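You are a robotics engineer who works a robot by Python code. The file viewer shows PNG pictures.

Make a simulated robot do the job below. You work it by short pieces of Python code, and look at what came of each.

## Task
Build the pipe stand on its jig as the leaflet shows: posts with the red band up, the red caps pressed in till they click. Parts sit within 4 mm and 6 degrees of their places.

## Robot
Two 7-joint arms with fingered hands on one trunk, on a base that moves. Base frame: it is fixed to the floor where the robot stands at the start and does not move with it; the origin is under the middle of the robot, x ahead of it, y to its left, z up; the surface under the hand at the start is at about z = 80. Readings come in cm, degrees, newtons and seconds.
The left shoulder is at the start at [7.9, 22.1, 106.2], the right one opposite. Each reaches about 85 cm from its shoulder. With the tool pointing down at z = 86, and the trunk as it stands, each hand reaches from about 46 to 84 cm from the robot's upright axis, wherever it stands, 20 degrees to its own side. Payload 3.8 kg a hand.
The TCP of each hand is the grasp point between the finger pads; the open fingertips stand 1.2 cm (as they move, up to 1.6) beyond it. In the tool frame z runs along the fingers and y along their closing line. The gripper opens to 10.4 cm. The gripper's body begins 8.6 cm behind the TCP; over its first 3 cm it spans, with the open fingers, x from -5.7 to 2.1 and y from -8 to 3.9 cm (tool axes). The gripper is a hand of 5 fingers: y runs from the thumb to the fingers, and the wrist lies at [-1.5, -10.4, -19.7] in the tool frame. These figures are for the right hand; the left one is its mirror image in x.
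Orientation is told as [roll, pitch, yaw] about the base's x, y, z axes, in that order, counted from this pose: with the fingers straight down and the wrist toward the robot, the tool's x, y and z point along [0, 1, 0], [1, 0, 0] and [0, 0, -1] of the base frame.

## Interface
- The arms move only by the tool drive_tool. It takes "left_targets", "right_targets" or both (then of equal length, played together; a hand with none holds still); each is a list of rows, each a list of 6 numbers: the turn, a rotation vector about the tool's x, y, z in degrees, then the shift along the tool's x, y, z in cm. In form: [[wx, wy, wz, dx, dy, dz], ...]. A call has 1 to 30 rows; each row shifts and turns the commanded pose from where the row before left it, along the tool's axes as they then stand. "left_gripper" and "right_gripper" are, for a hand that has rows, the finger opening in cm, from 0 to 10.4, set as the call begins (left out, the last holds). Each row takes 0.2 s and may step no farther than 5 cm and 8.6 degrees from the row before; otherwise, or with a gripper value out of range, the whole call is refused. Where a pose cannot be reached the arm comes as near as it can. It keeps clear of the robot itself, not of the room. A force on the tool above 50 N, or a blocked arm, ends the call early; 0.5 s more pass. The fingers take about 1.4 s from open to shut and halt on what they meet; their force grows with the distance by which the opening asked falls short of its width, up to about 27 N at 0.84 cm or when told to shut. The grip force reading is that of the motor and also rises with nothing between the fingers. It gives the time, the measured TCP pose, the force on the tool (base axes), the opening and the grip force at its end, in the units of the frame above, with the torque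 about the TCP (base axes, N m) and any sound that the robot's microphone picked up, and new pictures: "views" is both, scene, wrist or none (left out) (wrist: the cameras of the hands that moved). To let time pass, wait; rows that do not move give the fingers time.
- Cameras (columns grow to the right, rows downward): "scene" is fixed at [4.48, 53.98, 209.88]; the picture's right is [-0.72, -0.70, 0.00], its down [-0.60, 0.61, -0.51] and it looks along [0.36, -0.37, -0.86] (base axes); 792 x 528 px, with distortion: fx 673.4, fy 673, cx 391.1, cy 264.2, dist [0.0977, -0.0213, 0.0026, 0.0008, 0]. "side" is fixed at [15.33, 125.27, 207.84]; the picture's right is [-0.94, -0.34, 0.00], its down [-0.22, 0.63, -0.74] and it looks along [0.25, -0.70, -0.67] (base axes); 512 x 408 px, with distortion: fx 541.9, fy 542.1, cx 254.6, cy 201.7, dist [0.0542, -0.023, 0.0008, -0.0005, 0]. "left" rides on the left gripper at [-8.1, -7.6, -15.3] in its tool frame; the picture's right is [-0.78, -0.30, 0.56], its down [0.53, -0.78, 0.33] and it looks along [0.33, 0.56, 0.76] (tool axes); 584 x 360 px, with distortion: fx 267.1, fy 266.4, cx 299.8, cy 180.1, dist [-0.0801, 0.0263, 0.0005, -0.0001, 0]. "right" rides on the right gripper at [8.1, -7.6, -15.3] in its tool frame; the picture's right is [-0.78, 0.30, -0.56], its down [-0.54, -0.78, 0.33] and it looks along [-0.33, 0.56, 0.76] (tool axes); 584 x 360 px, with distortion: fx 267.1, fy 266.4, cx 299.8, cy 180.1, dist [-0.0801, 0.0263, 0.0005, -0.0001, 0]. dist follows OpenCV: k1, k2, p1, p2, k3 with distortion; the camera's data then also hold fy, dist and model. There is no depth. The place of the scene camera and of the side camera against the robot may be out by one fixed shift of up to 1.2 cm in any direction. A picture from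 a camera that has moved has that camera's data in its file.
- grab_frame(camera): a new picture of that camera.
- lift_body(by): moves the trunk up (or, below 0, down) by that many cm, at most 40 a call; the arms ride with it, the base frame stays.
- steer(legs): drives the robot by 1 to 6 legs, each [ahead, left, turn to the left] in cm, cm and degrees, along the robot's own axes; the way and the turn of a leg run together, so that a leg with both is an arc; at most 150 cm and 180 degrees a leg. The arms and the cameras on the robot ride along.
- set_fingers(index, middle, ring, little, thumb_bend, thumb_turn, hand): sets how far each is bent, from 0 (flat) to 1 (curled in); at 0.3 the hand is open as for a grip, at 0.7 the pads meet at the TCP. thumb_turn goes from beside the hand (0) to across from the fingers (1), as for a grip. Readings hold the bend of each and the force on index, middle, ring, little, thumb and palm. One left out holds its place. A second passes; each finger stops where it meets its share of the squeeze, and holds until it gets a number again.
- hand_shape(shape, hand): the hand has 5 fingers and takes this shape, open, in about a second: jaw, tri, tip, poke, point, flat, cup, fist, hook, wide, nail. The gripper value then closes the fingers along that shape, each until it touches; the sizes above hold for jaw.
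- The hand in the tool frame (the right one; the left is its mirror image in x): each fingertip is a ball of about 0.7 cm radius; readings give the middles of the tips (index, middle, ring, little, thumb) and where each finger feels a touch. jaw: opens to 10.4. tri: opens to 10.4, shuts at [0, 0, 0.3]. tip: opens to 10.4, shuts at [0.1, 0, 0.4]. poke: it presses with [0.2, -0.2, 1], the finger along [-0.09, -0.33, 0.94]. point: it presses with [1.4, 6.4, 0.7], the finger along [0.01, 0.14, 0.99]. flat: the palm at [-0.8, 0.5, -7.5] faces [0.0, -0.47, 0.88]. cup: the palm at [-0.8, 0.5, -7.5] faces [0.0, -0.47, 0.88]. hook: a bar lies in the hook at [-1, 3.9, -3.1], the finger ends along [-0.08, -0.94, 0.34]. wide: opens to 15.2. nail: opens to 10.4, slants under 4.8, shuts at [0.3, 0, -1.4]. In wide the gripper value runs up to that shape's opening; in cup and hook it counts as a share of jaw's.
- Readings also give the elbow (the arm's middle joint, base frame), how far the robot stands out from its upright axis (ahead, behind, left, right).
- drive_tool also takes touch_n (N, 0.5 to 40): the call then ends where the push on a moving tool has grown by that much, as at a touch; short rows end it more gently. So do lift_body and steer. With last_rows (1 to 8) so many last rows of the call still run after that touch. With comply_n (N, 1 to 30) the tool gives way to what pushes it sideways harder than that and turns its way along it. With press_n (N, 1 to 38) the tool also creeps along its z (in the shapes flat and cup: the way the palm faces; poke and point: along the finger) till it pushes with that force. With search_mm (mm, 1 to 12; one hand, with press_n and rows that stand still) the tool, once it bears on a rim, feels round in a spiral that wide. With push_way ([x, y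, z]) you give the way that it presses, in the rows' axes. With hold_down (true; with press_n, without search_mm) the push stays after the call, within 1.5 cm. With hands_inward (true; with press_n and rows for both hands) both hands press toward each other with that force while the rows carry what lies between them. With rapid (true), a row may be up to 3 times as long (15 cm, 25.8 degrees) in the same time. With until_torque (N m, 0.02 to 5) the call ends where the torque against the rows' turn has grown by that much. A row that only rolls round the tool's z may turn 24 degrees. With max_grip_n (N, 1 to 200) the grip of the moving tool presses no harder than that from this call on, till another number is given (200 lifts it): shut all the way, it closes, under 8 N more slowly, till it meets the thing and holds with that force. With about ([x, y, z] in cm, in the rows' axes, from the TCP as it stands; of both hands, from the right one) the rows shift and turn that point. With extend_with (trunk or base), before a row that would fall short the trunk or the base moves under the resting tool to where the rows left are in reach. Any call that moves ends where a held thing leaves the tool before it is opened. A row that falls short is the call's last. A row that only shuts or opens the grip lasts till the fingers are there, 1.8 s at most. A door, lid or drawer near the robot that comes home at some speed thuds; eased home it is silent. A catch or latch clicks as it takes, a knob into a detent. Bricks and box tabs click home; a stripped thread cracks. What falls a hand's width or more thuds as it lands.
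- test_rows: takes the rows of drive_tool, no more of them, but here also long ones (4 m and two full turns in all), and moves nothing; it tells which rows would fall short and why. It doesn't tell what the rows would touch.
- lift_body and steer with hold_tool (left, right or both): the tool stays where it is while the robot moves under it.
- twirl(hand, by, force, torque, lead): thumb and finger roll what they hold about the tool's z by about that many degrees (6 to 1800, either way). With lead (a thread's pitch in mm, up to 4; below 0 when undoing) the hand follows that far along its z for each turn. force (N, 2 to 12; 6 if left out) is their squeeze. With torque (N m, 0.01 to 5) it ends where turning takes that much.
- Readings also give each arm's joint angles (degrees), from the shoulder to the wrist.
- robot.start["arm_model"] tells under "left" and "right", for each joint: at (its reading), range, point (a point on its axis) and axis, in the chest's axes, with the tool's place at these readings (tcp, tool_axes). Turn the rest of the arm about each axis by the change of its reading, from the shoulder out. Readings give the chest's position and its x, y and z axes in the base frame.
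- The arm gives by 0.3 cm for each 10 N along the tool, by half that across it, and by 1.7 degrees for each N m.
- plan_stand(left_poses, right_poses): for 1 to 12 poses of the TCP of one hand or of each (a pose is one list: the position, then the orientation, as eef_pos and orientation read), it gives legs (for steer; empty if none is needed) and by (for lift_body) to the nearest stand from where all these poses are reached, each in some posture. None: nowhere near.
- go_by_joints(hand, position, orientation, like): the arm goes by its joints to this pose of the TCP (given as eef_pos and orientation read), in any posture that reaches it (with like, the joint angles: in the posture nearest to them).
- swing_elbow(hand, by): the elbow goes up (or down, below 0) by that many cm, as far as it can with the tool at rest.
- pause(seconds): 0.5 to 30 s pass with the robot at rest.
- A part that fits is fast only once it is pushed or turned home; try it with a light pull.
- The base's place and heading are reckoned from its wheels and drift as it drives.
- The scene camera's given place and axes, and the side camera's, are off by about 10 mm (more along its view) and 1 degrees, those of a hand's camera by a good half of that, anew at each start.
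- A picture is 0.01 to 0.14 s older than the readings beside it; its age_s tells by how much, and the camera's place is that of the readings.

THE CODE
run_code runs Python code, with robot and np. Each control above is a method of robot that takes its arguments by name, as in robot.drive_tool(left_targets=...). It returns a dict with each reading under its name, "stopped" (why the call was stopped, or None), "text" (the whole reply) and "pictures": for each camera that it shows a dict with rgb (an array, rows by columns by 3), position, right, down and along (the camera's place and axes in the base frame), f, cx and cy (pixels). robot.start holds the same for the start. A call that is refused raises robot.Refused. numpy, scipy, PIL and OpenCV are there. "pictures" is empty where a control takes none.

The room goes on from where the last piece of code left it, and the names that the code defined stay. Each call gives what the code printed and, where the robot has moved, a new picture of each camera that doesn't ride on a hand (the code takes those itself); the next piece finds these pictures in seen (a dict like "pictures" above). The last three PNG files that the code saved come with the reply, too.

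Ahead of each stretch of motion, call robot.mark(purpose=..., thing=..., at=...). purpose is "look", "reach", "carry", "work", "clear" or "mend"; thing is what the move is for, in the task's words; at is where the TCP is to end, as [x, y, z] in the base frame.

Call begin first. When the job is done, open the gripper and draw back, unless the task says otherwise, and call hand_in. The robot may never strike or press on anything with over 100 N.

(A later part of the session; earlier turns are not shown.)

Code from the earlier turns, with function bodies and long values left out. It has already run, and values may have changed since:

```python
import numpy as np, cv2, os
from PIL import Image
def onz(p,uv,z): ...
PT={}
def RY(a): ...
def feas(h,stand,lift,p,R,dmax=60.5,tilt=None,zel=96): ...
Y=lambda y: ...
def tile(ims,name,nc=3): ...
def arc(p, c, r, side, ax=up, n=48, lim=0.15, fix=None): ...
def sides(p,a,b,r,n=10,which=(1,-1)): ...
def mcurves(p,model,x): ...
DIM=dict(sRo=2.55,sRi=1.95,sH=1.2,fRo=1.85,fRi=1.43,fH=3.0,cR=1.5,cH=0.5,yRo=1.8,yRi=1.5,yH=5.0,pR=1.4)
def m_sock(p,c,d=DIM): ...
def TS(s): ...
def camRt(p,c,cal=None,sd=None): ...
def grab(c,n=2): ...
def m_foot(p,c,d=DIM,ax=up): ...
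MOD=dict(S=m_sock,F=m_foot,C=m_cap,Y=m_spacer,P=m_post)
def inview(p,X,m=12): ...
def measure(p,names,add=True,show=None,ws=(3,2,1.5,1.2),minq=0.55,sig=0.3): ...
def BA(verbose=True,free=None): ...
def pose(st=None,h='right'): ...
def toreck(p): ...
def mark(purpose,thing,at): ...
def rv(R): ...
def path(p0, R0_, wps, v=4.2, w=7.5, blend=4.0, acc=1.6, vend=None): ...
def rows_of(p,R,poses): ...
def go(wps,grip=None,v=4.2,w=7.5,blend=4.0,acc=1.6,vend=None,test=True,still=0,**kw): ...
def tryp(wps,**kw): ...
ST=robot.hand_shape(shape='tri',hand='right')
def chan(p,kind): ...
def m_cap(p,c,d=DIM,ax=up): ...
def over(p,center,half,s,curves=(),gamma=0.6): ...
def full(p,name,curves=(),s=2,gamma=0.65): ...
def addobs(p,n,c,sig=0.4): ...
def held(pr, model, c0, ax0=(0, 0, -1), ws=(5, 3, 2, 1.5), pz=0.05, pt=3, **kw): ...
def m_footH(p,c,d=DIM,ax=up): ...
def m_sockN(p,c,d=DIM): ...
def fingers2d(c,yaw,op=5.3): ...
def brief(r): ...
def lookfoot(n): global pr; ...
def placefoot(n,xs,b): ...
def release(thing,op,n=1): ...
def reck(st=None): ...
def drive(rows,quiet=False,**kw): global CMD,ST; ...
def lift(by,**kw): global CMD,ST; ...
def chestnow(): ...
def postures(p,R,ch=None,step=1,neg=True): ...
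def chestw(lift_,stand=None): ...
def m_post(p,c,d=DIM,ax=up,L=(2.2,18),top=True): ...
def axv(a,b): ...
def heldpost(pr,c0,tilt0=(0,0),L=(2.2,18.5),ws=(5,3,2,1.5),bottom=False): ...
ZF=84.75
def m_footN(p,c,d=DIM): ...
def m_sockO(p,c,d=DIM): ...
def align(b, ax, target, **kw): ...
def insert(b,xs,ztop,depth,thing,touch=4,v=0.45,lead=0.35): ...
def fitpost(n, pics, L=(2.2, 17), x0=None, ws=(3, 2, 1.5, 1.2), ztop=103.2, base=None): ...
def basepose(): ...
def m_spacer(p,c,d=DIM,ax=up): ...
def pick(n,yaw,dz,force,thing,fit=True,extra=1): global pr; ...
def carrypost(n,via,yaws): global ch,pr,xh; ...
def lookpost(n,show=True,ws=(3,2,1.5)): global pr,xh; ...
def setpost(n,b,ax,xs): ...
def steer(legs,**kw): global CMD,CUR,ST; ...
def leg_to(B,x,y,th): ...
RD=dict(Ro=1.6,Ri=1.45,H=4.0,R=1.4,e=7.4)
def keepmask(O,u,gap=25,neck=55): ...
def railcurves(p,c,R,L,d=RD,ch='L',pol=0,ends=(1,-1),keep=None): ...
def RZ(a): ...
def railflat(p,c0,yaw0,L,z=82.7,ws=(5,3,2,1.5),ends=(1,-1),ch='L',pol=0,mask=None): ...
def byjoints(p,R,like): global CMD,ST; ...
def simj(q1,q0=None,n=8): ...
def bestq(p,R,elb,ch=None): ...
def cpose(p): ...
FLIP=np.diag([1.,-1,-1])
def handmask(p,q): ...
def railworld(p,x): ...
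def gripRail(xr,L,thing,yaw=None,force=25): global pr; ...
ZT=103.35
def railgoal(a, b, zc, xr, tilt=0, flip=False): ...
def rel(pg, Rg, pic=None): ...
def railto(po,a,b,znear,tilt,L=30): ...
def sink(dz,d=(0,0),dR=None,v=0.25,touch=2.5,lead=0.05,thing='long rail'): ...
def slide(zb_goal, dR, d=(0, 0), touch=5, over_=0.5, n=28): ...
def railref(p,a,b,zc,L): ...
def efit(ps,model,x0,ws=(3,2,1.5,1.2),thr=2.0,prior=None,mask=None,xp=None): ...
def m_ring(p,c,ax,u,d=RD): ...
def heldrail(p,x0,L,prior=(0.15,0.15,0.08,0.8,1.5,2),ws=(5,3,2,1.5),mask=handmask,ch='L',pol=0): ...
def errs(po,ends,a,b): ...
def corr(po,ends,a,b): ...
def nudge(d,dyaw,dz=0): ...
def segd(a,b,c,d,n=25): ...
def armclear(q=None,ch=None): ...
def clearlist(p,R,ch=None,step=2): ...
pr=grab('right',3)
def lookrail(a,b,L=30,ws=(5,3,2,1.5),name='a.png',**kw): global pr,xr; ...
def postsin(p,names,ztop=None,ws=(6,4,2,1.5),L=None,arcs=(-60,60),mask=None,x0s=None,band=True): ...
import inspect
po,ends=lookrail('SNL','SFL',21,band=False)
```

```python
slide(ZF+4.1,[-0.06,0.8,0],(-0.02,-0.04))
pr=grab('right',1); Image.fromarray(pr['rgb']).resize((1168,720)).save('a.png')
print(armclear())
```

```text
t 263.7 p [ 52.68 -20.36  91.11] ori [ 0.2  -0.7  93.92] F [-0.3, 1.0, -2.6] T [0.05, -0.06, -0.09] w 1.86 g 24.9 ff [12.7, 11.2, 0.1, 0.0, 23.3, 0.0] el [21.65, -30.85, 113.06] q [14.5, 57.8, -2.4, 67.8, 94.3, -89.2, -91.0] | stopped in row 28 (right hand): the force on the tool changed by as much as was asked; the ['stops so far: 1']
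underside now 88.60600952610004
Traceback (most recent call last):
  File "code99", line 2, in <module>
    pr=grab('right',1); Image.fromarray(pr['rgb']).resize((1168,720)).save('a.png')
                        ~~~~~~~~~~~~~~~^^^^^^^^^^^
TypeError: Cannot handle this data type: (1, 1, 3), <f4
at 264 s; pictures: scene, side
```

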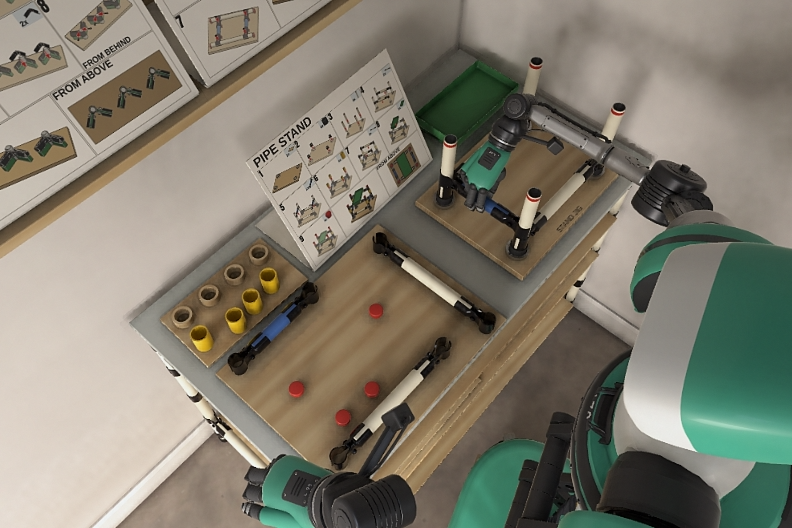

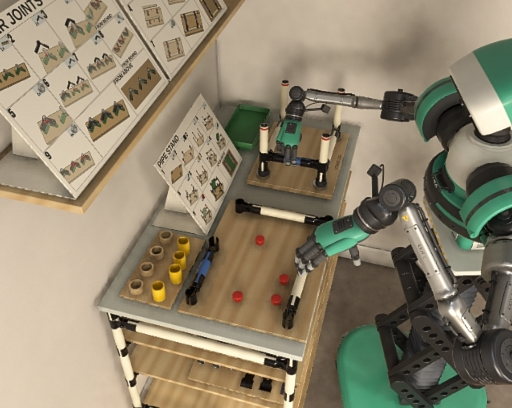

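```python
Image.fromarray(np.clip(pr['rgb'],0,255).astype(np.uint8)).resize((1168,720)).save('a.png')
print(armclear())
```

```text
[ 8.39 15.5   7.99 16.  ]
at 264 s; pictures: a.png
```

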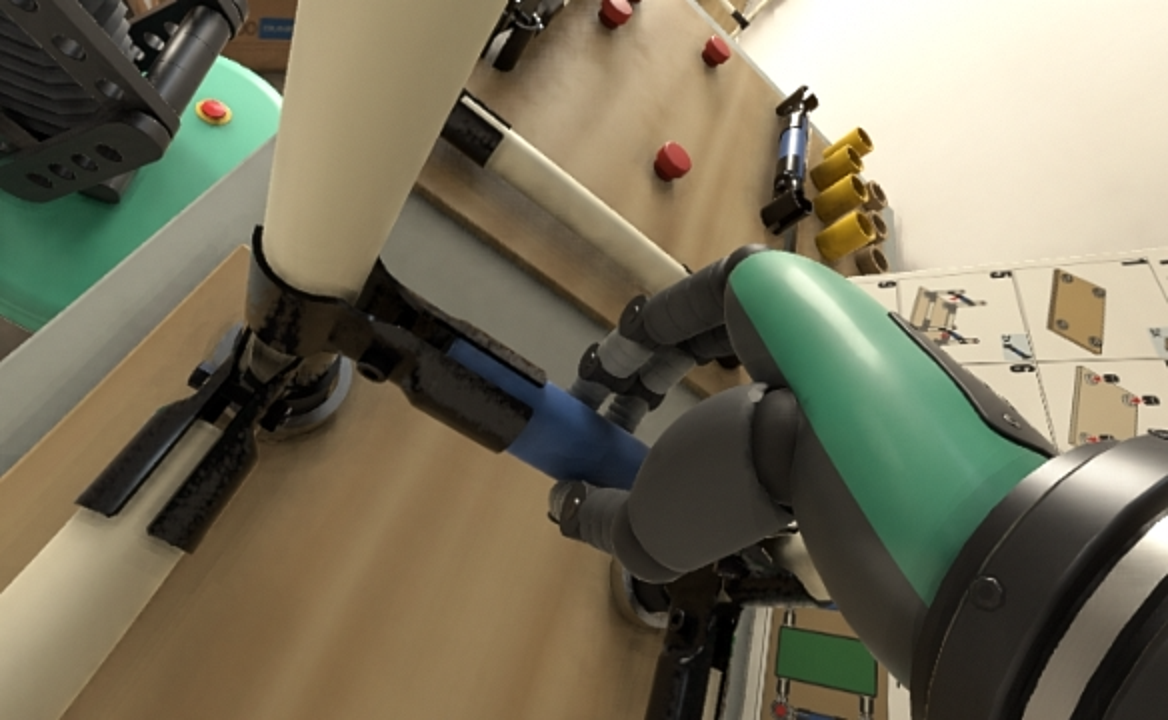

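```python
p=release('blue rail',4.6,2)
p,R=pose()
for z in (98,100,103):
    print(tryp([(np.r_[p[:2],110],None),([56,0,110],Y(50)),([65.4,29.1,z],Y(4))]))
print(ST['chest position'],ST['trunk travel left (down, up)'])
```

```text
20 every row is in reach
every row is in reach
right fingertips at the last pose, as now bent (base frame): [[68.5, 29.2, 97.6], [68.6, 27.5, 97.6], [65.0, 25.7, 103.6], [65.0, 24.6, 104.2], [62.5, 28.0, 97.7]]
20 every row is in reach
every row is in reach
right fingertips at the last pose, as now bent (base frame): [[68.6, 29.2, 99.6], [68.7, 27.5, 99.6], [65.0, 25.7, 105.6], [65.0, 24.6, 106.2], [62.5, 28.0, 99.7]]
20 every row is in reach
every row is in reach
right fingertips at the last pose, as now bent (base frame): [[68.5, 29.2, 102.6], [68.6, 27.5, 102.6], [65.0, 25.7, 108.6], [65.0, 24.6, 109.2], [62.5, 28.0, 102.7]]
[-4.2, 9.62, 127.97] [-35.0, 10.6]
at 265 s; pictures: scene, side
```

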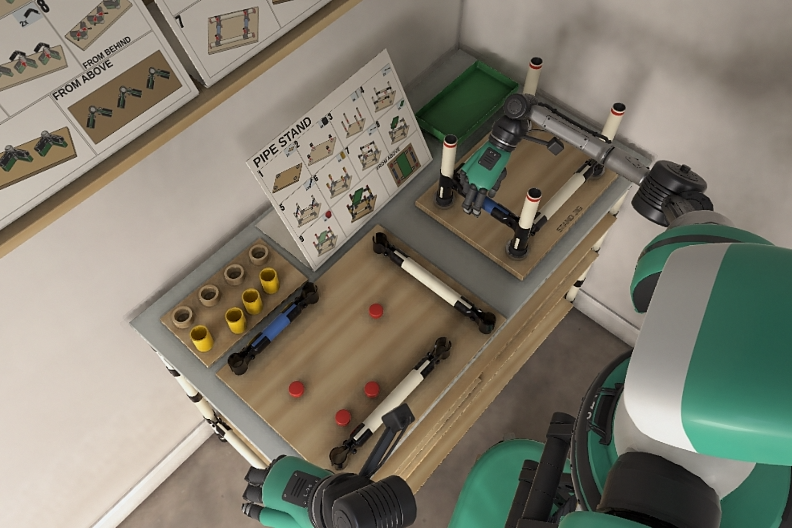

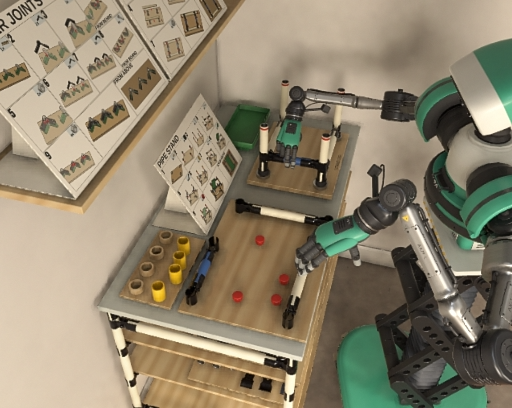

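```python
B=basepose(); print(B)
print([(l,feas('right',(B[0],B[1],B[2]),l,[65.4,29.1,83.0],Y(4)) is not None) for l in range(0,22,2)])
```

```text
[-2.51  9.74 21.32]
[(0, True), (2, True), (4, True), (6, True), (8, True), (10, True), (12, False), (14, False), (16, False), (18, False), (20, False)]
at 265 s; pictures: none, as the robot has not moved
```

```python
p,R=pose()
mark('clear','blue rail',np.r_[p[:2],108])
go([(np.r_[p[:2],108],None)],v=4,acc=1.3,vend=3)
mark('reach','blue rail',[65.4,29.1,87.5])
go([([55,-4,109],Y(60)),([65.4,29.1,98.7],Y(4.3))],grip=4.6,acc=2.5,blend=8)
lift(-11)
pr=grab('right',3)
x,cv=railflat(pr,(65.4,29.1),94.3,21,z=82.75,mask=handmask,ch='blue',pol=-1); print(x,efit.q)
full(pr,'a.png',cv)
```

```text
t 267.0 p [ 52.61 -20.37 108.03] ori [ 0.2  -0.7  94.02] F [0.5, 0.3, 0.7] T [0.0, -0.01, 0.02] w 4.63 g 0.0 ff [0.0, 0.0, 0.0, 0.0, 0.0, 0.1] el [22.88, -32.71, 118.36] q [22.6, 67.3, 3.0, 77.8, 101.2, -102.2, -75.3] |  ['stops so far: 1']
   meas-cmd [-0.07 -0.01  0.    0.   -0.    0.1 ]
t 270.3 p [65.02 29.21 98.47] ori [0.2  0.   4.62] F [0.7, -0.8, -0.6] T [0.0, 0.0, -0.05] w 4.63 g 0.1 ff [0.0, 0.0, 0.0, 0.0, 0.0, 0.0] el [31.27, 3.37, 118.51] q [68.4, -3.4, -44.2, 35.4, 12.2, -67.5, 48.0] |  ['stops so far: 1']
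   meas-cmd [-0.53  0.13 -0.23  0.2   0.01  0.42]
t 272.3 p [65.01 29.12 87.88] ori [-0.1   0.3   4.62] F [-0.5, -0.7, -0.4] T [-0.01, 0.02, -0.01] w 4.63 g 0.0 ff [0.0, 0.0, 0.1, 0.1, 0.1, 0.0] el [32.33, 3.64, 102.15] q [62.6, -4.8, -28.0, 52.5, -3.6, -76.8, 42.0] |  ['stops so far: 1']
chest [-1.77, 10.52, 116.82] [-24.0, 21.6]
[65.06 29.26 95.07] (65, 122, 0.17)
at 272 s; pictures: scene, side, a.png
```

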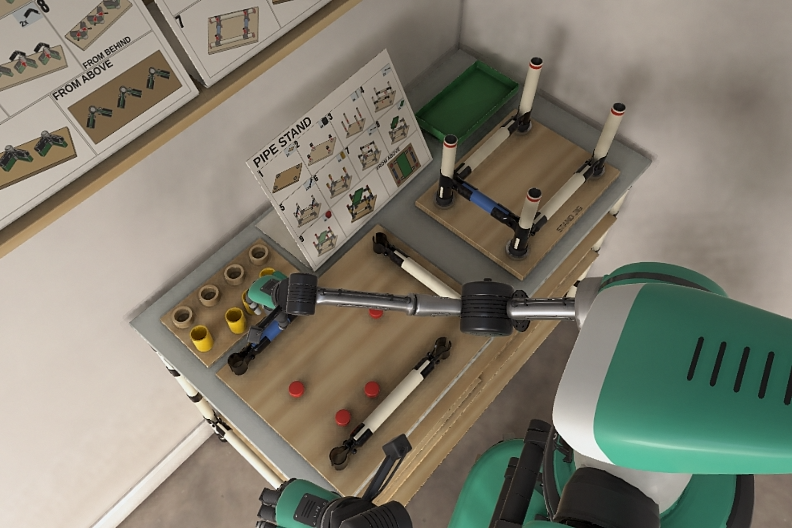

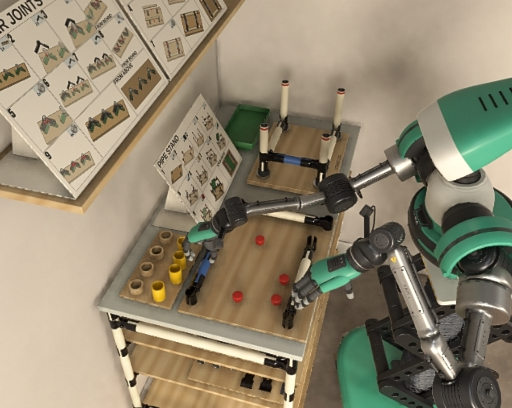

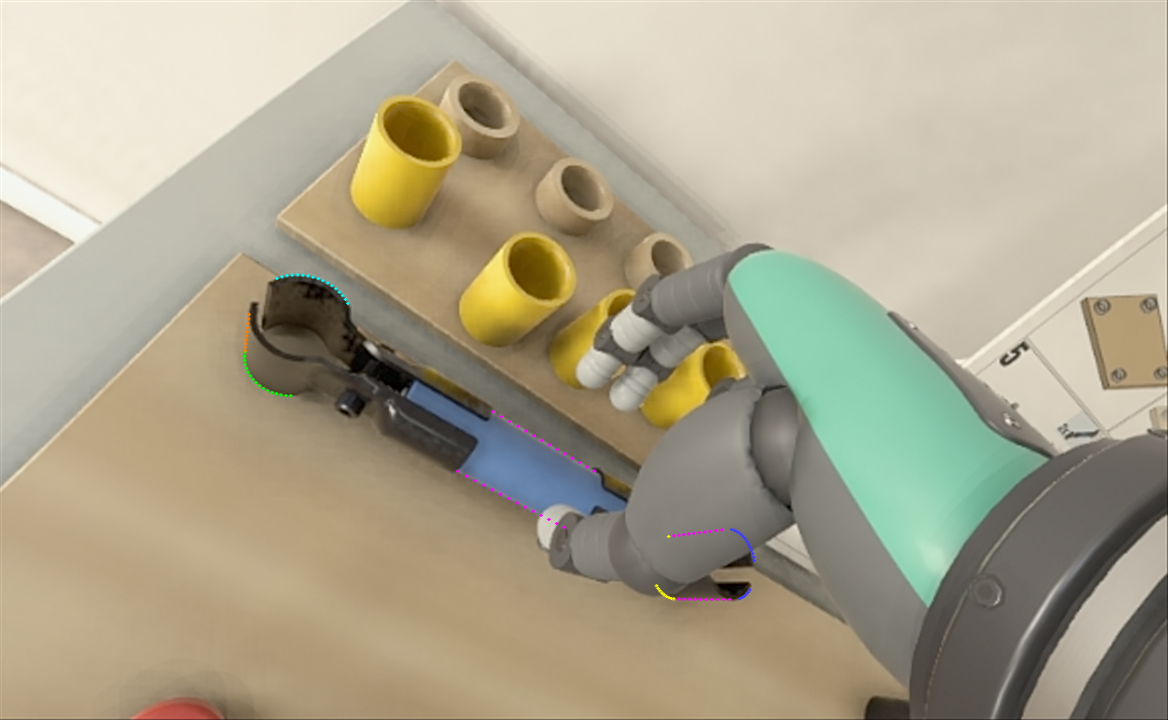

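```python
xB=x.copy()
o=measure(pr,['Y1','Y2','Y3','Y4'],add=True,show='a.png',ws=(8,5,3,2,1.5),minq=0.3)
print(ST['right_fingertips']); print({k:PT[k] for k in PT if k[0] in 'YC'})
print(DIM, RD)
```

```text
right Y1 [73.33 41.42] d [-0.17  0.02] (74, 88, 0.19) 
  right Y2 [71.63 34.08] d [-0.15  0.08] (76, 88, 0.19) 
  right Y3 [72.74 28.98] d [-0.15  0.06] (39, 88, 0.17) 
  right Y4 [74.12 23.28] d [-0.16  0.14] (38, 88, 0.28) 
[[0.7, 2.93, 0.39], [-0.89, 3.0, 0.36], [-2.51, -0.74, -5.59], [-3.61, -0.8, -6.17], [0.03, -3.05, 0.29]]
{'C1': array([51.95, 34.85, 82.78]), 'C2': array([41.17, 32.21, 82.78]), 'C3': array([41.35, 24.26, 82.78]), 'C4': array([53.31, 11.69, 82.78]), 'Y1': array([73.5 , 41.4 , 85.86]), 'Y2': array([71.78, 34.  , 85.87]), 'Y3': array([72.89, 28.91, 85.87]), 'Y4': array([74.28, 23.15, 85.87])}
{'sRo': 2.6, 'sRi': 2.05, 'sH': 1.25, 'fRo': 1.88, 'fRi': 1.49, 'fH': 2.9, 'cR': 1.46, 'cH': 0.3, 'yRo': 1.79, 'yRi': 1.5, 'yH': 4.9, 'pR': 1.4, 'pRi': 1.23, 'pb0': 0.32, 'pb1': 1.08, 'pL': 20.9} {'Ro': 1.59, 'Ri': 1.45, 'H': 4.1, 'R': 1.4, 'e': 7.4}
at 272 s; pictures: a.png
```

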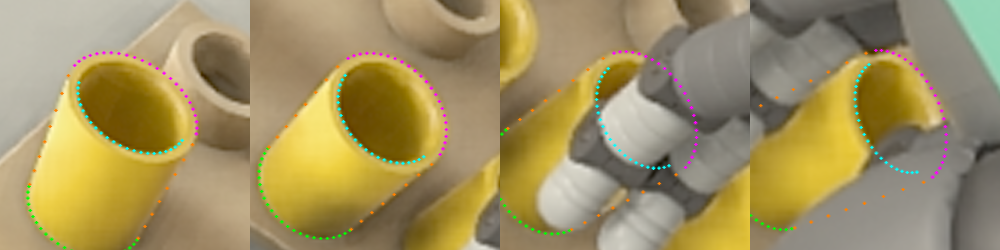

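```python
t,Rc=cpose(pr)
for uv in [(597,368),(600,348),(612,325),(640,290),(700,268),(740,250)]:
    a=onz(pr,np.array(uv)/2,80); o=np.array(pr['position']) if 'pos' not in pr else pr['pos']
    b=onz(pr,np.array(uv)/2,90)
    at,bt=Rc.T@(np.r_[a[:2],80]-t),Rc.T@(np.r_[b[:2],90]-t)
    for xx in (0.7,):
        f=(xx-at[0])/(bt[0]-at[0]); print(uv,at+f*(bt-at))
```

```text
(597, 368) [0.7  3.33 0.6 ]
(600, 348) [0.7  4.57 1.03]
(612, 325) [0.7  5.7  0.72]
(640, 290) [ 0.7   6.94 -0.69]
(700, 268) [ 0.7   5.65 -4.59]
(740, 250) [ 0.7   5.19 -6.53]
at 272 s; pictures: none, as the robot has not moved
```

```python
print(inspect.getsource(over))
ps=grab('scene',3); pd=grab('side',3); p,R=pose()
cv=[]
for yy in (3,5,6,7):
    cv.append(np.array([p+R@np.array([0.7,yy,z]) for z in np.arange(-6,1.1,1)]))
cv2=[]
print(type(mcurves(pr,lambda p,x:MOD['Y'](p,PT['Y3']),None)[0]))
ims=[]
for q in (ps,pd):
    ims.append(over(q,p+[2,0,2],(32,32),9,cv,gamma=0.6))
ims.append(over(pr,p+[3,0,2],(72,72),4,cv,gamma=0.6))
tile(ims,'a.png')
```

```text
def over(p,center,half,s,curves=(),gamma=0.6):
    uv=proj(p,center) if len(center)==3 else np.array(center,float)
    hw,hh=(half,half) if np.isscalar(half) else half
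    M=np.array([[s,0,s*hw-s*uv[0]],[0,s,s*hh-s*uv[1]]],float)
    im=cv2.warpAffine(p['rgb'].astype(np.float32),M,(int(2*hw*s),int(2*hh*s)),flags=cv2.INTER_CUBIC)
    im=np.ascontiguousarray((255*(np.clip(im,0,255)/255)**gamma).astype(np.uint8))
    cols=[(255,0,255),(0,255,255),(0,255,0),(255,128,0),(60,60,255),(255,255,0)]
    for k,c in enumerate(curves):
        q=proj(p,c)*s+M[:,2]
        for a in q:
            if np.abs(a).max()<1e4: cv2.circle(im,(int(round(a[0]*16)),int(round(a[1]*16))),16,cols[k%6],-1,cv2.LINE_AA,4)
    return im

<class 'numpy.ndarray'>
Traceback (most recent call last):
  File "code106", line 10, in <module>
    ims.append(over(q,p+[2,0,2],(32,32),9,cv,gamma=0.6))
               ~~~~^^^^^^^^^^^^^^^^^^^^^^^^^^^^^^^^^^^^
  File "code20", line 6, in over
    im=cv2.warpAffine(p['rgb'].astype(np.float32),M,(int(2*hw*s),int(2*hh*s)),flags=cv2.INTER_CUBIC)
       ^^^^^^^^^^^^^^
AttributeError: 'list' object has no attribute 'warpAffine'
at 272 s; pictures: none, as the robot has not moved
```

```python
import cv2
ims=[]
for q in (ps,pd):
    ims.append(over(q,p+[2,0,2],(32,32),9,cv,gamma=0.6))
ims.append(over(pr,p+[3,0,2],(72,72),4,cv,gamma=0.6))
tile(ims,'a.png')
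```

```text
at 272 s; pictures: a.png
```

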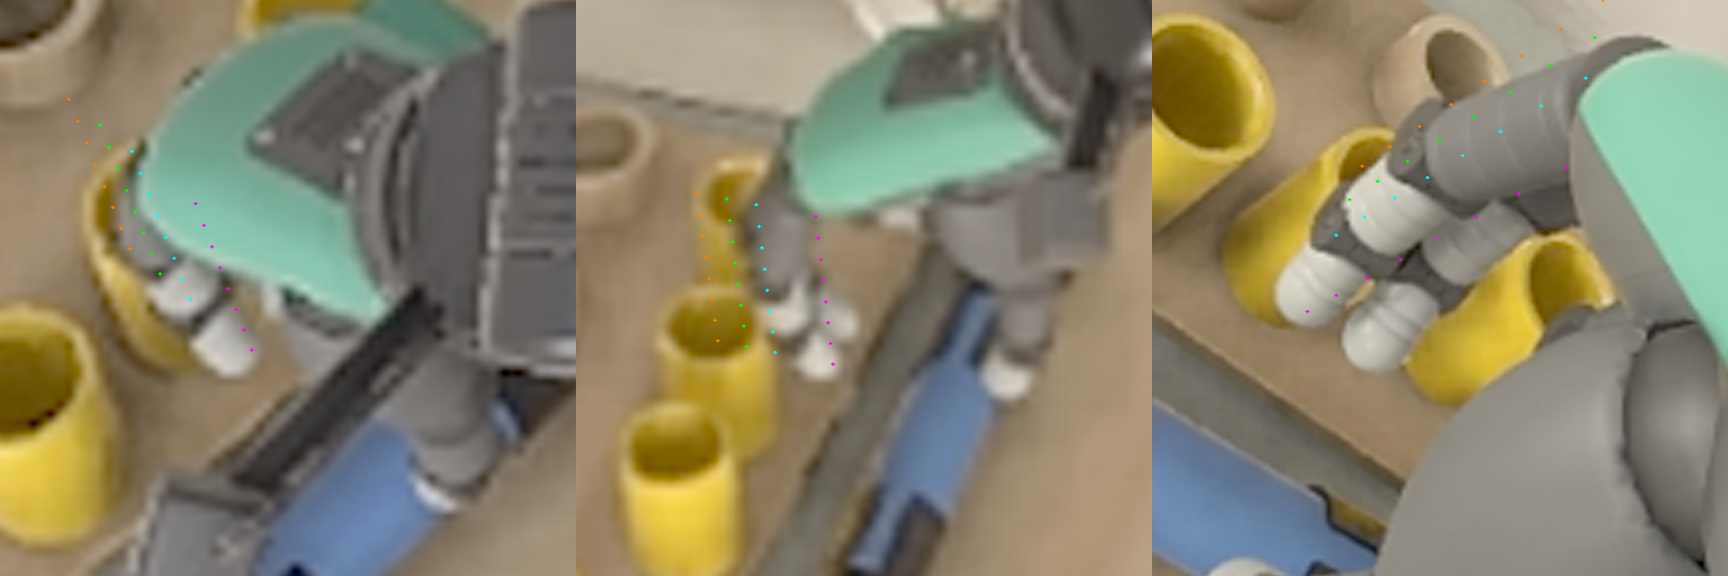

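```python
yaw=xB[2]-90
tgt=np.array([xB[0],xB[1],82.75+0.33]); mark('reach','blue rail',tgt)
print(tryp([(tgt,Y(yaw))],v=1.6,acc=0.9,vend=0.5))
go([(tgt,Y(yaw))],grip=4.0,v=1.4,acc=0.8,vend=0.5)
print(np.linalg.norm(ST['right_wrist_force']))
pr=grab('right',3)
x,cv=railflat(pr,xB[:2],xB[2],21,z=82.75,mask=handmask,ch='blue',pol=-1); print(x,efit.q)
o=measure(pr,['Y1','Y2','Y3'],add=False,ws=(5,3,2,1.5),minq=0.3)
full(pr,'a.png',cv)
```

```text
5 every row is in reach
every row is in reach
right fingertips at the last pose, as now bent (base frame): [[68.6, 29.3, 82.5], [68.8, 27.6, 82.5], [65.1, 25.8, 88.5], [65.1, 24.7, 89.1], [62.6, 28.1, 82.6]]
t 273.7 p [65.07 29.28 82.86] ori [ 0.2  -0.1   4.52] F [0.3, -0.5, 0.1] T [-0.02, 0.04, -0.01] w 4.02 g 0.0 ff [0.1, 0.0, 0.0, 0.0, 0.0, 0.0] el [32.69, 2.15, 102.11] q [63.1, -1.3, -39.5, 47.5, 4.2, -69.9, 49.2] |  ['stops so far: 1']
   meas-cmd [ 0.01  0.02 -0.22  0.21 -0.09 -0.55]
0.5916079783099616
[65.06 29.17 95.15] (64, 122, 0.1)
  right Y1 [73.26 41.34] d [-0.24 -0.05] (72, 88, 0.2) 
  right Y2 [71.58 34.01] d [-0.2   0.01] (76, 88, 0.2) 
  right Y3 [72.69 28.93] d [-0.2   0.02] (33, 88, 0.3)
at 274 s; pictures: scene, side, a.png
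```

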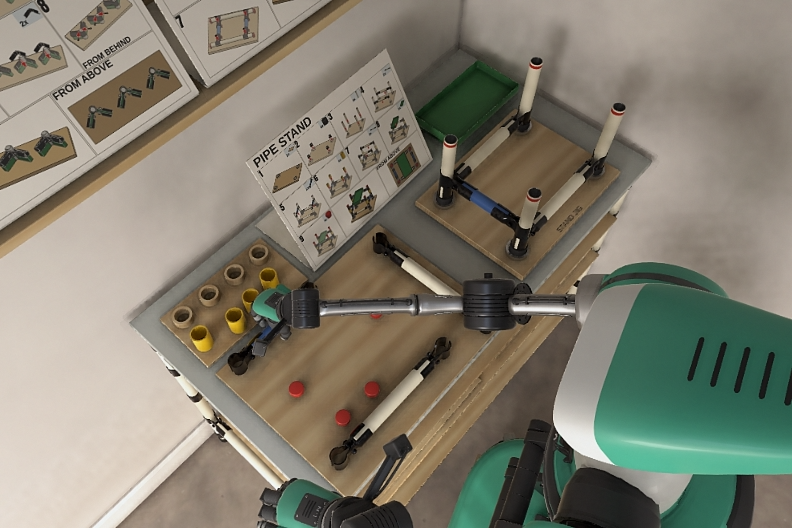

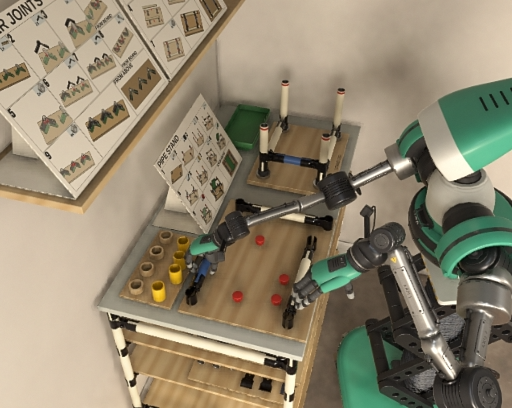

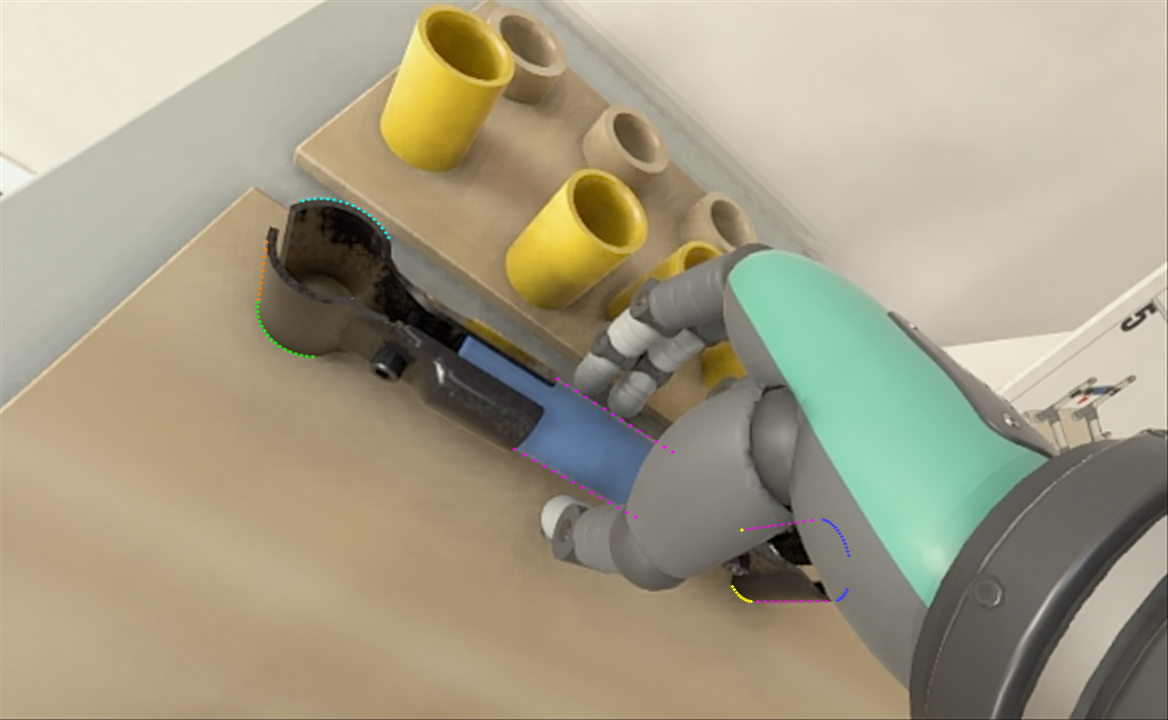

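```python
p,R=pose()
drive(rows_of(p,R,[(p+[0,0,0.15],Y(5.0))]),right_gripper=0,max_grip_n=25); print(ST['right_fingertips'])
pr=grab('right',3); t,Rc=cpose(pr)
x0=np.r_[Rc.T@(np.array([x[0],x[1],82.75])-t),rv(Rc.T@RZ(x[2])@FLIP)]
XP=None
xr,cv=heldrail(pr,x0,21,prior=(0.3,0.3,0.03,0.3,0.1,2),ch='blue',pol=-1); print('rail in tool',x0,xr,efit.q)
XP=xr.copy()
full(pr,'a.png',cv)
pg,Rg=railgoal(PT['SFR'],PT['SNR'],110,xr,0); print(pg,Rg)
B=basepose()
for l in (10,15,20,25,30):
    print('lift',l)
    for z in (91,108):
        r=feas('right',B,l,np.r_[pg[:2],z],Rg)
        print(z, None if r is None else (np.round(r[0][[0,len(r[0])//2,-1]]).astype(int).tolist(),np.round(r[1][[0,len(r[0])//2,-1]]).astype(int).tolist(),r[2]))
```

```text
t 274.3 p [65.06 29.2  83.09] ori [-0.2  -0.5   5.12] F [0.7, 0.4, 0.3] T [0.0, 0.0, 0.01] w 3.02 g 0.0 ff [0.0, 0.0, 0.0, 0.0, 0.0, 0.0] el [32.62, 1.83, 101.82] q [62.9, -1.0, -39.7, 48.3, 4.0, -70.1, 48.8] |  ['stops so far: 1']
   meas-cmd [-0.   -0.06 -0.14  0.04 -0.6  -0.42]
[[0.8, 2.11, 0.37], [-0.87, 2.03, 0.44], [-2.53, -0.75, -5.54], [-3.6, -0.75, -6.08], [0.03, -2.38, 0.27]]
rail in tool [-0.24  0.09  0.28  0.42  0.18  0.01] [-0.15 -0.01  0.27  0.43  0.14  0.13] (64, 120, 0.1)
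[ 54.58 -50.55 110.27] [[ 1.    0.07 -0.  ]
 [ 0.07 -1.   -0.01]
 [-0.    0.01 -1.  ]]
lift 10
91 ([[137, 37, 133, 74, 153, -28, 78], [76, 18, 83, 74, -79, -62, 21], [150, 102, -142, 74, 44, -85, 87]], [[34, -20, 130], [38, -11, 108], [20, -36, 112]], np.float64(53.00719642800734))
108 ([[156, 28, 124, 72, 157, -45, 64], [95, 21, 70, 72, -91, -73, 16], [166, 96, -133, 72, 38, -104, 71]], [[29, -19, 137], [39, -12, 117], [22, -36, 116]], np.float64(53.62630561715601))
lift 15
91 ([[123, 40, 141, 68, 150, -28, 83], [64, 18, 82, 68, -74, -61, 28], [-32, 91, 14, 68, 59, -70, 98]], [[34, -22, 131], [35, -12, 110], [22, -36, 122]], np.float64(54.81357835781269))
108 ([[147, 32, 129, 72, 153, -41, 70], [84, 20, 72, 72, -86, -72, 20], [143, 95, -125, 72, 45, -96, 79]], [[29, -20, 140], [37, -12, 119], [20, -37, 122]], np.float64(53.74475306259986))
lift 20
91 ([[102, 78, -143, 58, 73, -58, 103], [30, 31, 49, 58, -33, -76, 52], [94, 31, 131, 58, -157, -28, 58]], [[25, -34, 127], [25, -21, 108], [35, -18, 127]], np.float64(57.10359303393838))
108 ([[134, 33, 132, 69, 158, -38, 72], [76, 19, 76, 69, -85, -68, 24], [116, 91, -115, 69, 52, -88, 86]], [[30, -20, 142], [35, -12, 122], [20, -37, 128]], np.float64(54.45351636135885))
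lift 25
91 ([[82, 71, -133, 48, 79, -51, 104], [26, 35, 42, 48, -27, -70, 61], [83, 34, 136, 48, -157, -29, 63]], [[27, -32, 129], [24, -23, 113], [34, -19, 128]], np.float64(59.017400963514596))
108 ([[126, 36, 136, 67, 158, -34, 75], [66, 20, 75, 67, -77, -67, 28], [-20, 93, 6, 67, 60, -78, 93]], [[31, -21, 144], [34, -13, 123], [20, -36, 134]], np.float64(54.91510715750356))
lift 30
91 None
108 ([[117, 38, 140, 65, 158, -31, 78], [57, 20, 74, 65, -70, -67, 33], [-55, 95, 32, 65, 64, -70, 97]], [[33, -21, 146], [32, -14, 124], [22, -36, 138]], np.float64(55.61596047469195))
at 274 s; pictures: scene, side, a.png
```

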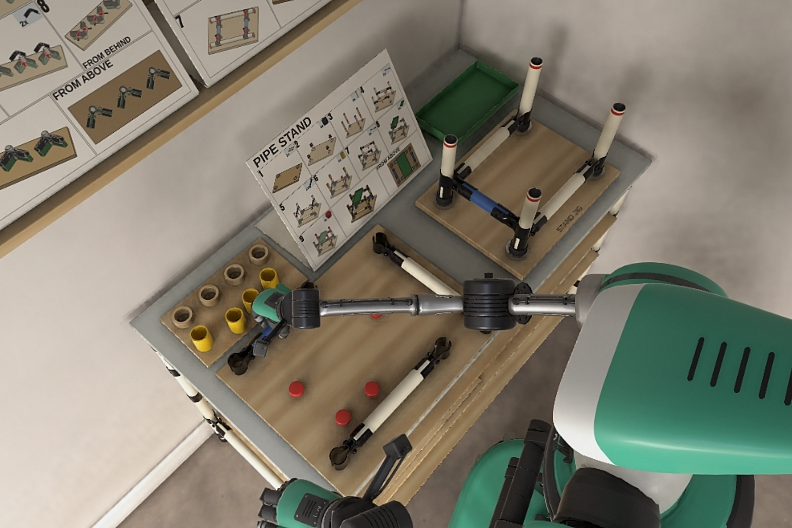

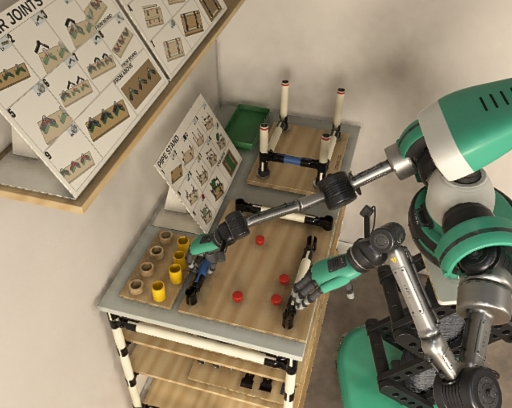

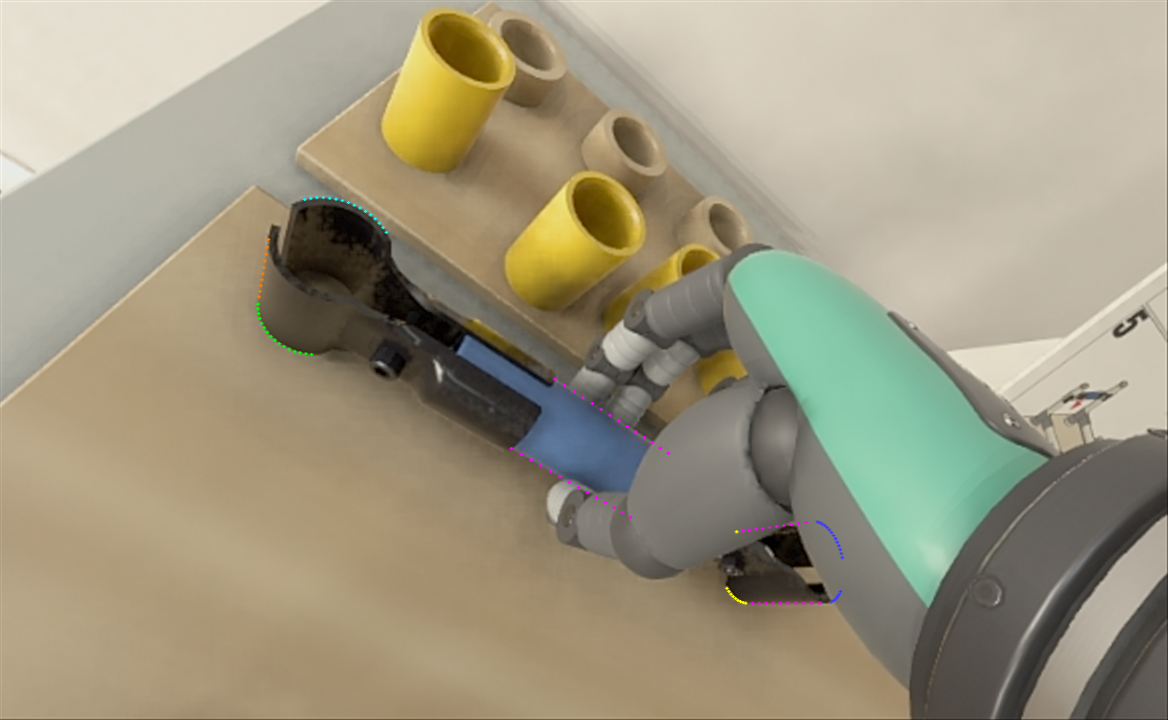

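```python
drive([[0]*6],right_gripper=0,max_grip_n=25); print(ST['right_fingertips'])
pr=grab('right',3)
XP=None
xr,cv=heldrail(pr,xr,21,prior=(0.3,0.3,0.03,0.3,0.1,2),ch='blue',pol=-1); print('rail in tool',xr,efit.q)
XP=xr.copy()
assert ST['right_grip_force']>15 if 'right_grip_force' in ST else True
print([k for k in ST if 'right' in k])
```

```text
t 275.2 p [64.98 29.25 83.04] ori [-0.2  -0.3   5.32] F [-0.8, -0.5, 0.1] T [0.02, -0.04, 0.03] w 2.16 g 24.8 ff [11.5, 11.4, 0.0, 0.0, 23.3, 0.1] el [32.62, 1.83, 101.82] q [62.8, -1.1, -39.7, 48.3, 4.0, -70.1, 48.8] |  ['stops so far: 1']
   meas-cmd [-0.08 -0.01 -0.19  0.03 -0.4  -0.22]
[[0.92, 1.68, 0.38], [-0.99, 1.71, 0.31], [-2.54, -0.67, -5.94], [-3.65, -0.71, -6.6], [0.02, -1.89, 0.22]]
rail in tool [-0.15  0.    0.22  0.54  0.13  0.21] (61, 120, 0.11)
['right_eef_pos', 'right_orientation', 'right_wrist_force', 'right_mean force', 'right_ft_torque', 'right_width', 'right_grasp_force', 'right_shape', 'right_bend', 'right_finger forces', 'right_fingertips', 'right_touch', 'right_joint angles', 'right_elbow', "right joints allow a turn about the tool's z of"]
at 275 s; pictures: scene, side
```

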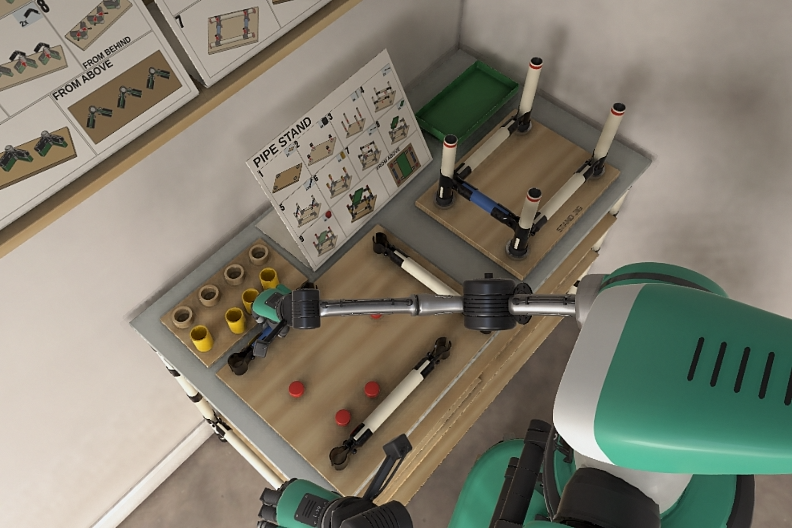

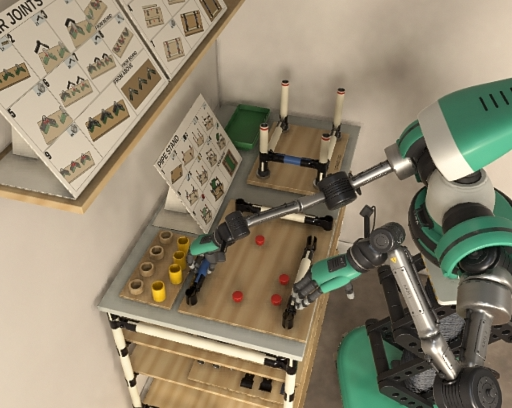

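```python
pg,Rg=railgoal(PT['SFR'],PT['SNR'],109.3,xr,0)
mark('carry','blue rail',pg)
lift(11)
wps=[([57,4,111],Y(-22)),([54.6,-36,111.5],Y(-75)),(pg,Rg)]
print(tryp(wps,blend=8))
go(wps,blend=8,vend=1.0)
print(armclear())
po,ends=lookrail('SFR','SNR',21)
full(pr,'b.png')
```

```text
t 277.2 p [65.18 29.23 94.01] ori [-0.2  -0.3   5.12] F [0.9, -0.1, -2.8] T [0.02, -0.02, 0.03] w 2.15 g 24.8 ff [11.7, 11.1, 0.0, 0.0, 22.5, 0.0] el [30.08, 5.46, 116.92] q [64.3, -10.5, -24.2, 27.5, -8.0, -60.0, 43.1] |  ['stops so far: 1']
chest [-4.18, 9.63, 127.88] [-35.0, 10.6]
23 every row is in reach
every row is in reach
right fingertips at the last pose, as now bent (base frame): [[54.9, -53.0, 109.1], [53.2, -53.2, 109.2], [51.5, -50.9, 116.0], [50.3, -51.0, 116.5], [53.9, -49.4, 109.2]]
t 282.5 p [ 55.02 -50.64 109.51] ori [ -0.4   -0.4  -85.88] F [-0.2, 0.3, -3.7] T [0.02, -0.01, 0.0] w 2.14 g 25.1 ff [11.0, 10.7, 0.0, 0.1, 21.7, 0.0] el [19.37, -36.31, 129.65] q [15.4, 93.5, -15.6, 68.1, 56.6, -86.4, 85.4] |  ['stops so far: 1']
   meas-cmd [ 0.44 -0.12 -0.01  0.12  0.28  0.27]
[27.05 22.74 26.54 22.15]
rail in tool [-0.16  0.01  0.16  0.91  0.72  0.18] (61, 120, 0.1)
 post SFR [ 64.71 -49.87] off [-0.2   0.01] tilt [-0.03  0.08] (61, 76, 0.2)
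 post SNR [ 43.52 -51.24] off [-0.43 -0.02] tilt [ 0.02 -0.09] (7, 76, 0.12)
 ring over SFR [ 65.25 -49.83 107.34] shift needed [-0.55 -0.04]
 ring over SNR [ 44.3  -51.3  107.24] shift needed [-0.78  0.06]
 ring axis tilt [-0.23 -0.59] post gap 21.224343006125693
at 282 s; pictures: scene, side, a.png, b.png
```

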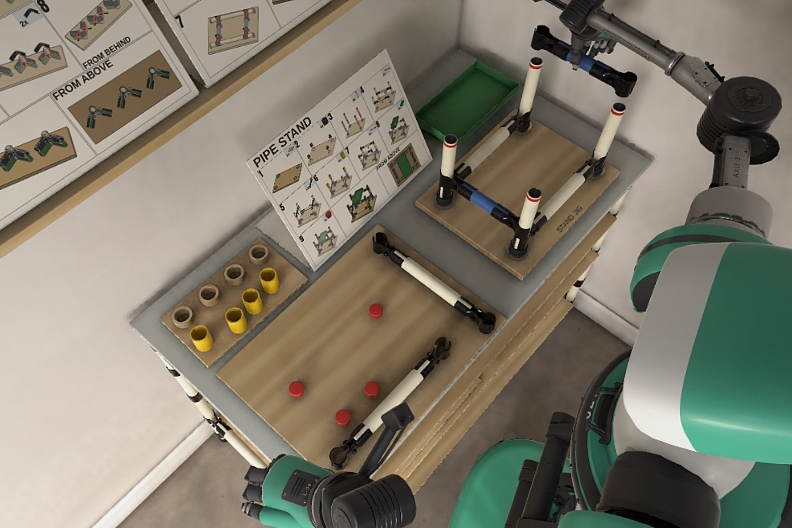

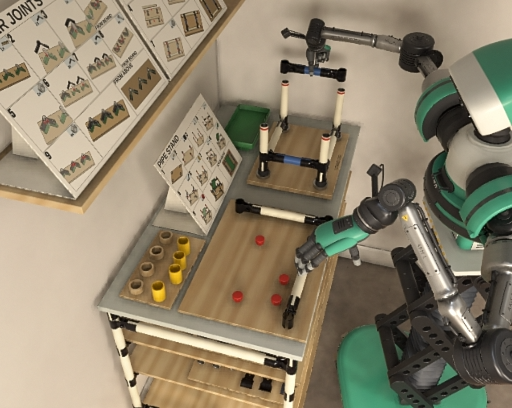

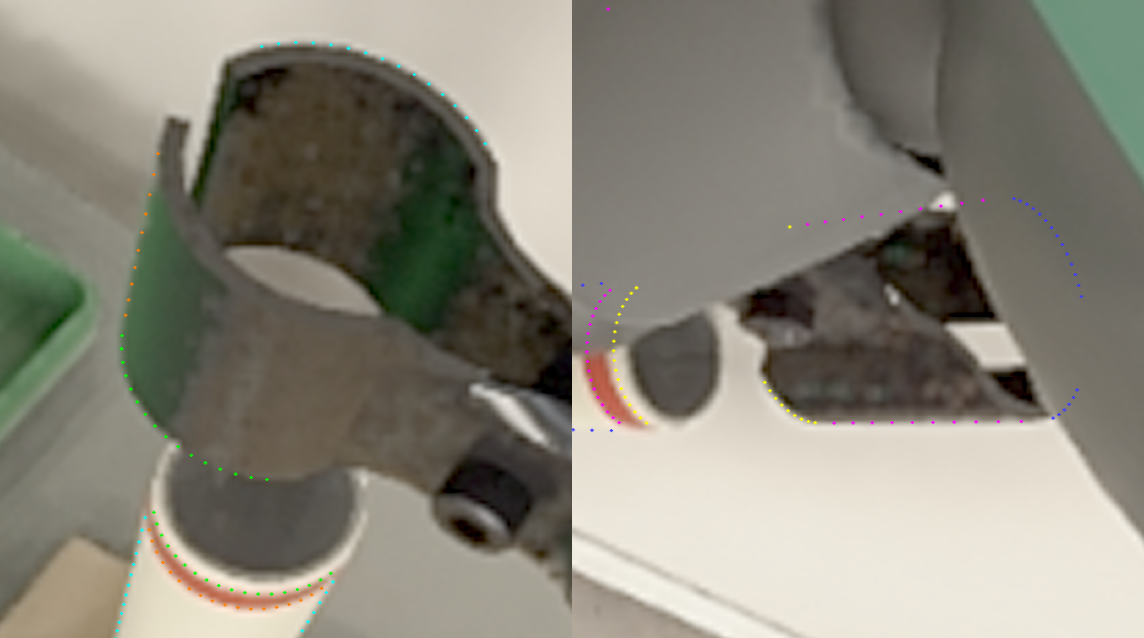

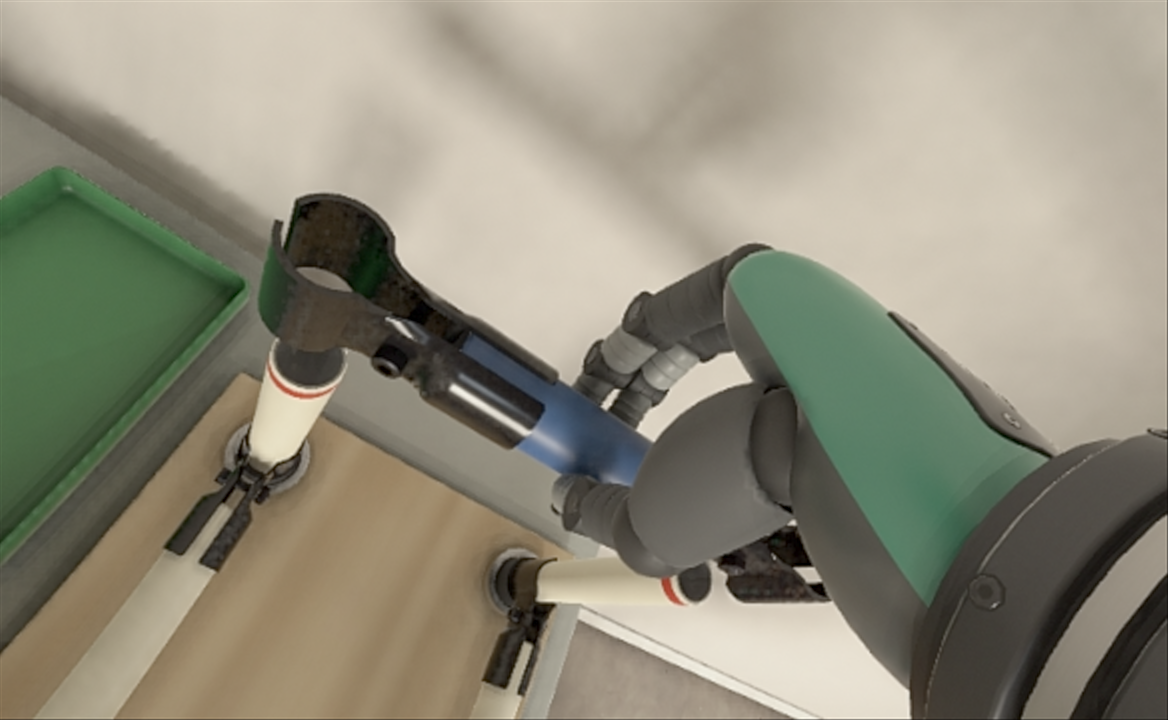

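```python
po['SNR'][:2]=[po['SFR'][0]-20.95,-51.23]
pg,Rg=railto(po,'SFR','SNR',ZT+0.5,1.1,21); print(pg)
mark('carry','blue rail',np.r_[pg[:2],91.1])
go([(pg,Rg)],v=1.2,acc=0.6,vend=0.35)
po,ends=lookrail('SFR','SNR',21)
```

```text
[ 54.52 -50.61 106.26]
t 284.5 p [ 54.41 -50.43 106.17] ori [ -1.5   -1.   -85.88] F [0.9, 0.1, -4.0] T [0.0, 0.0, -0.02] w 2.14 g 25.2 ff [11.0, 10.7, 0.0, 0.0, 21.7, 0.0] el [19.48, -36.41, 129.34] q [14.0, 94.1, -20.7, 69.3, 58.6, -82.8, 89.0] |  ['stops so far: 1']
   meas-cmd [ 0.31  0.07 -0.1   0.11  0.01  0.55]
rail in tool [-0.14  0.01  0.18  0.78  0.76  0.22] (60, 120, 0.19)
 post SFR [ 64.95 -49.87] off [0.05 0.01] tilt [0.04 0.28] (70, 76, 0.09)
 post SNR [ 43.9  -51.23] off [-0.06 -0.02] tilt [ 0.05 -0.03] (16, 76, 0.11)
 ring over SFR [ 64.91 -49.73 103.91] shift needed [ 0.04 -0.14]
 ring over SNR [ 43.96 -51.17 104.17] shift needed [-0.06 -0.07]
 ring axis tilt [0.69 0.23] post gap 21.092129926032225
at 285 s; pictures: scene, side, a.png
```

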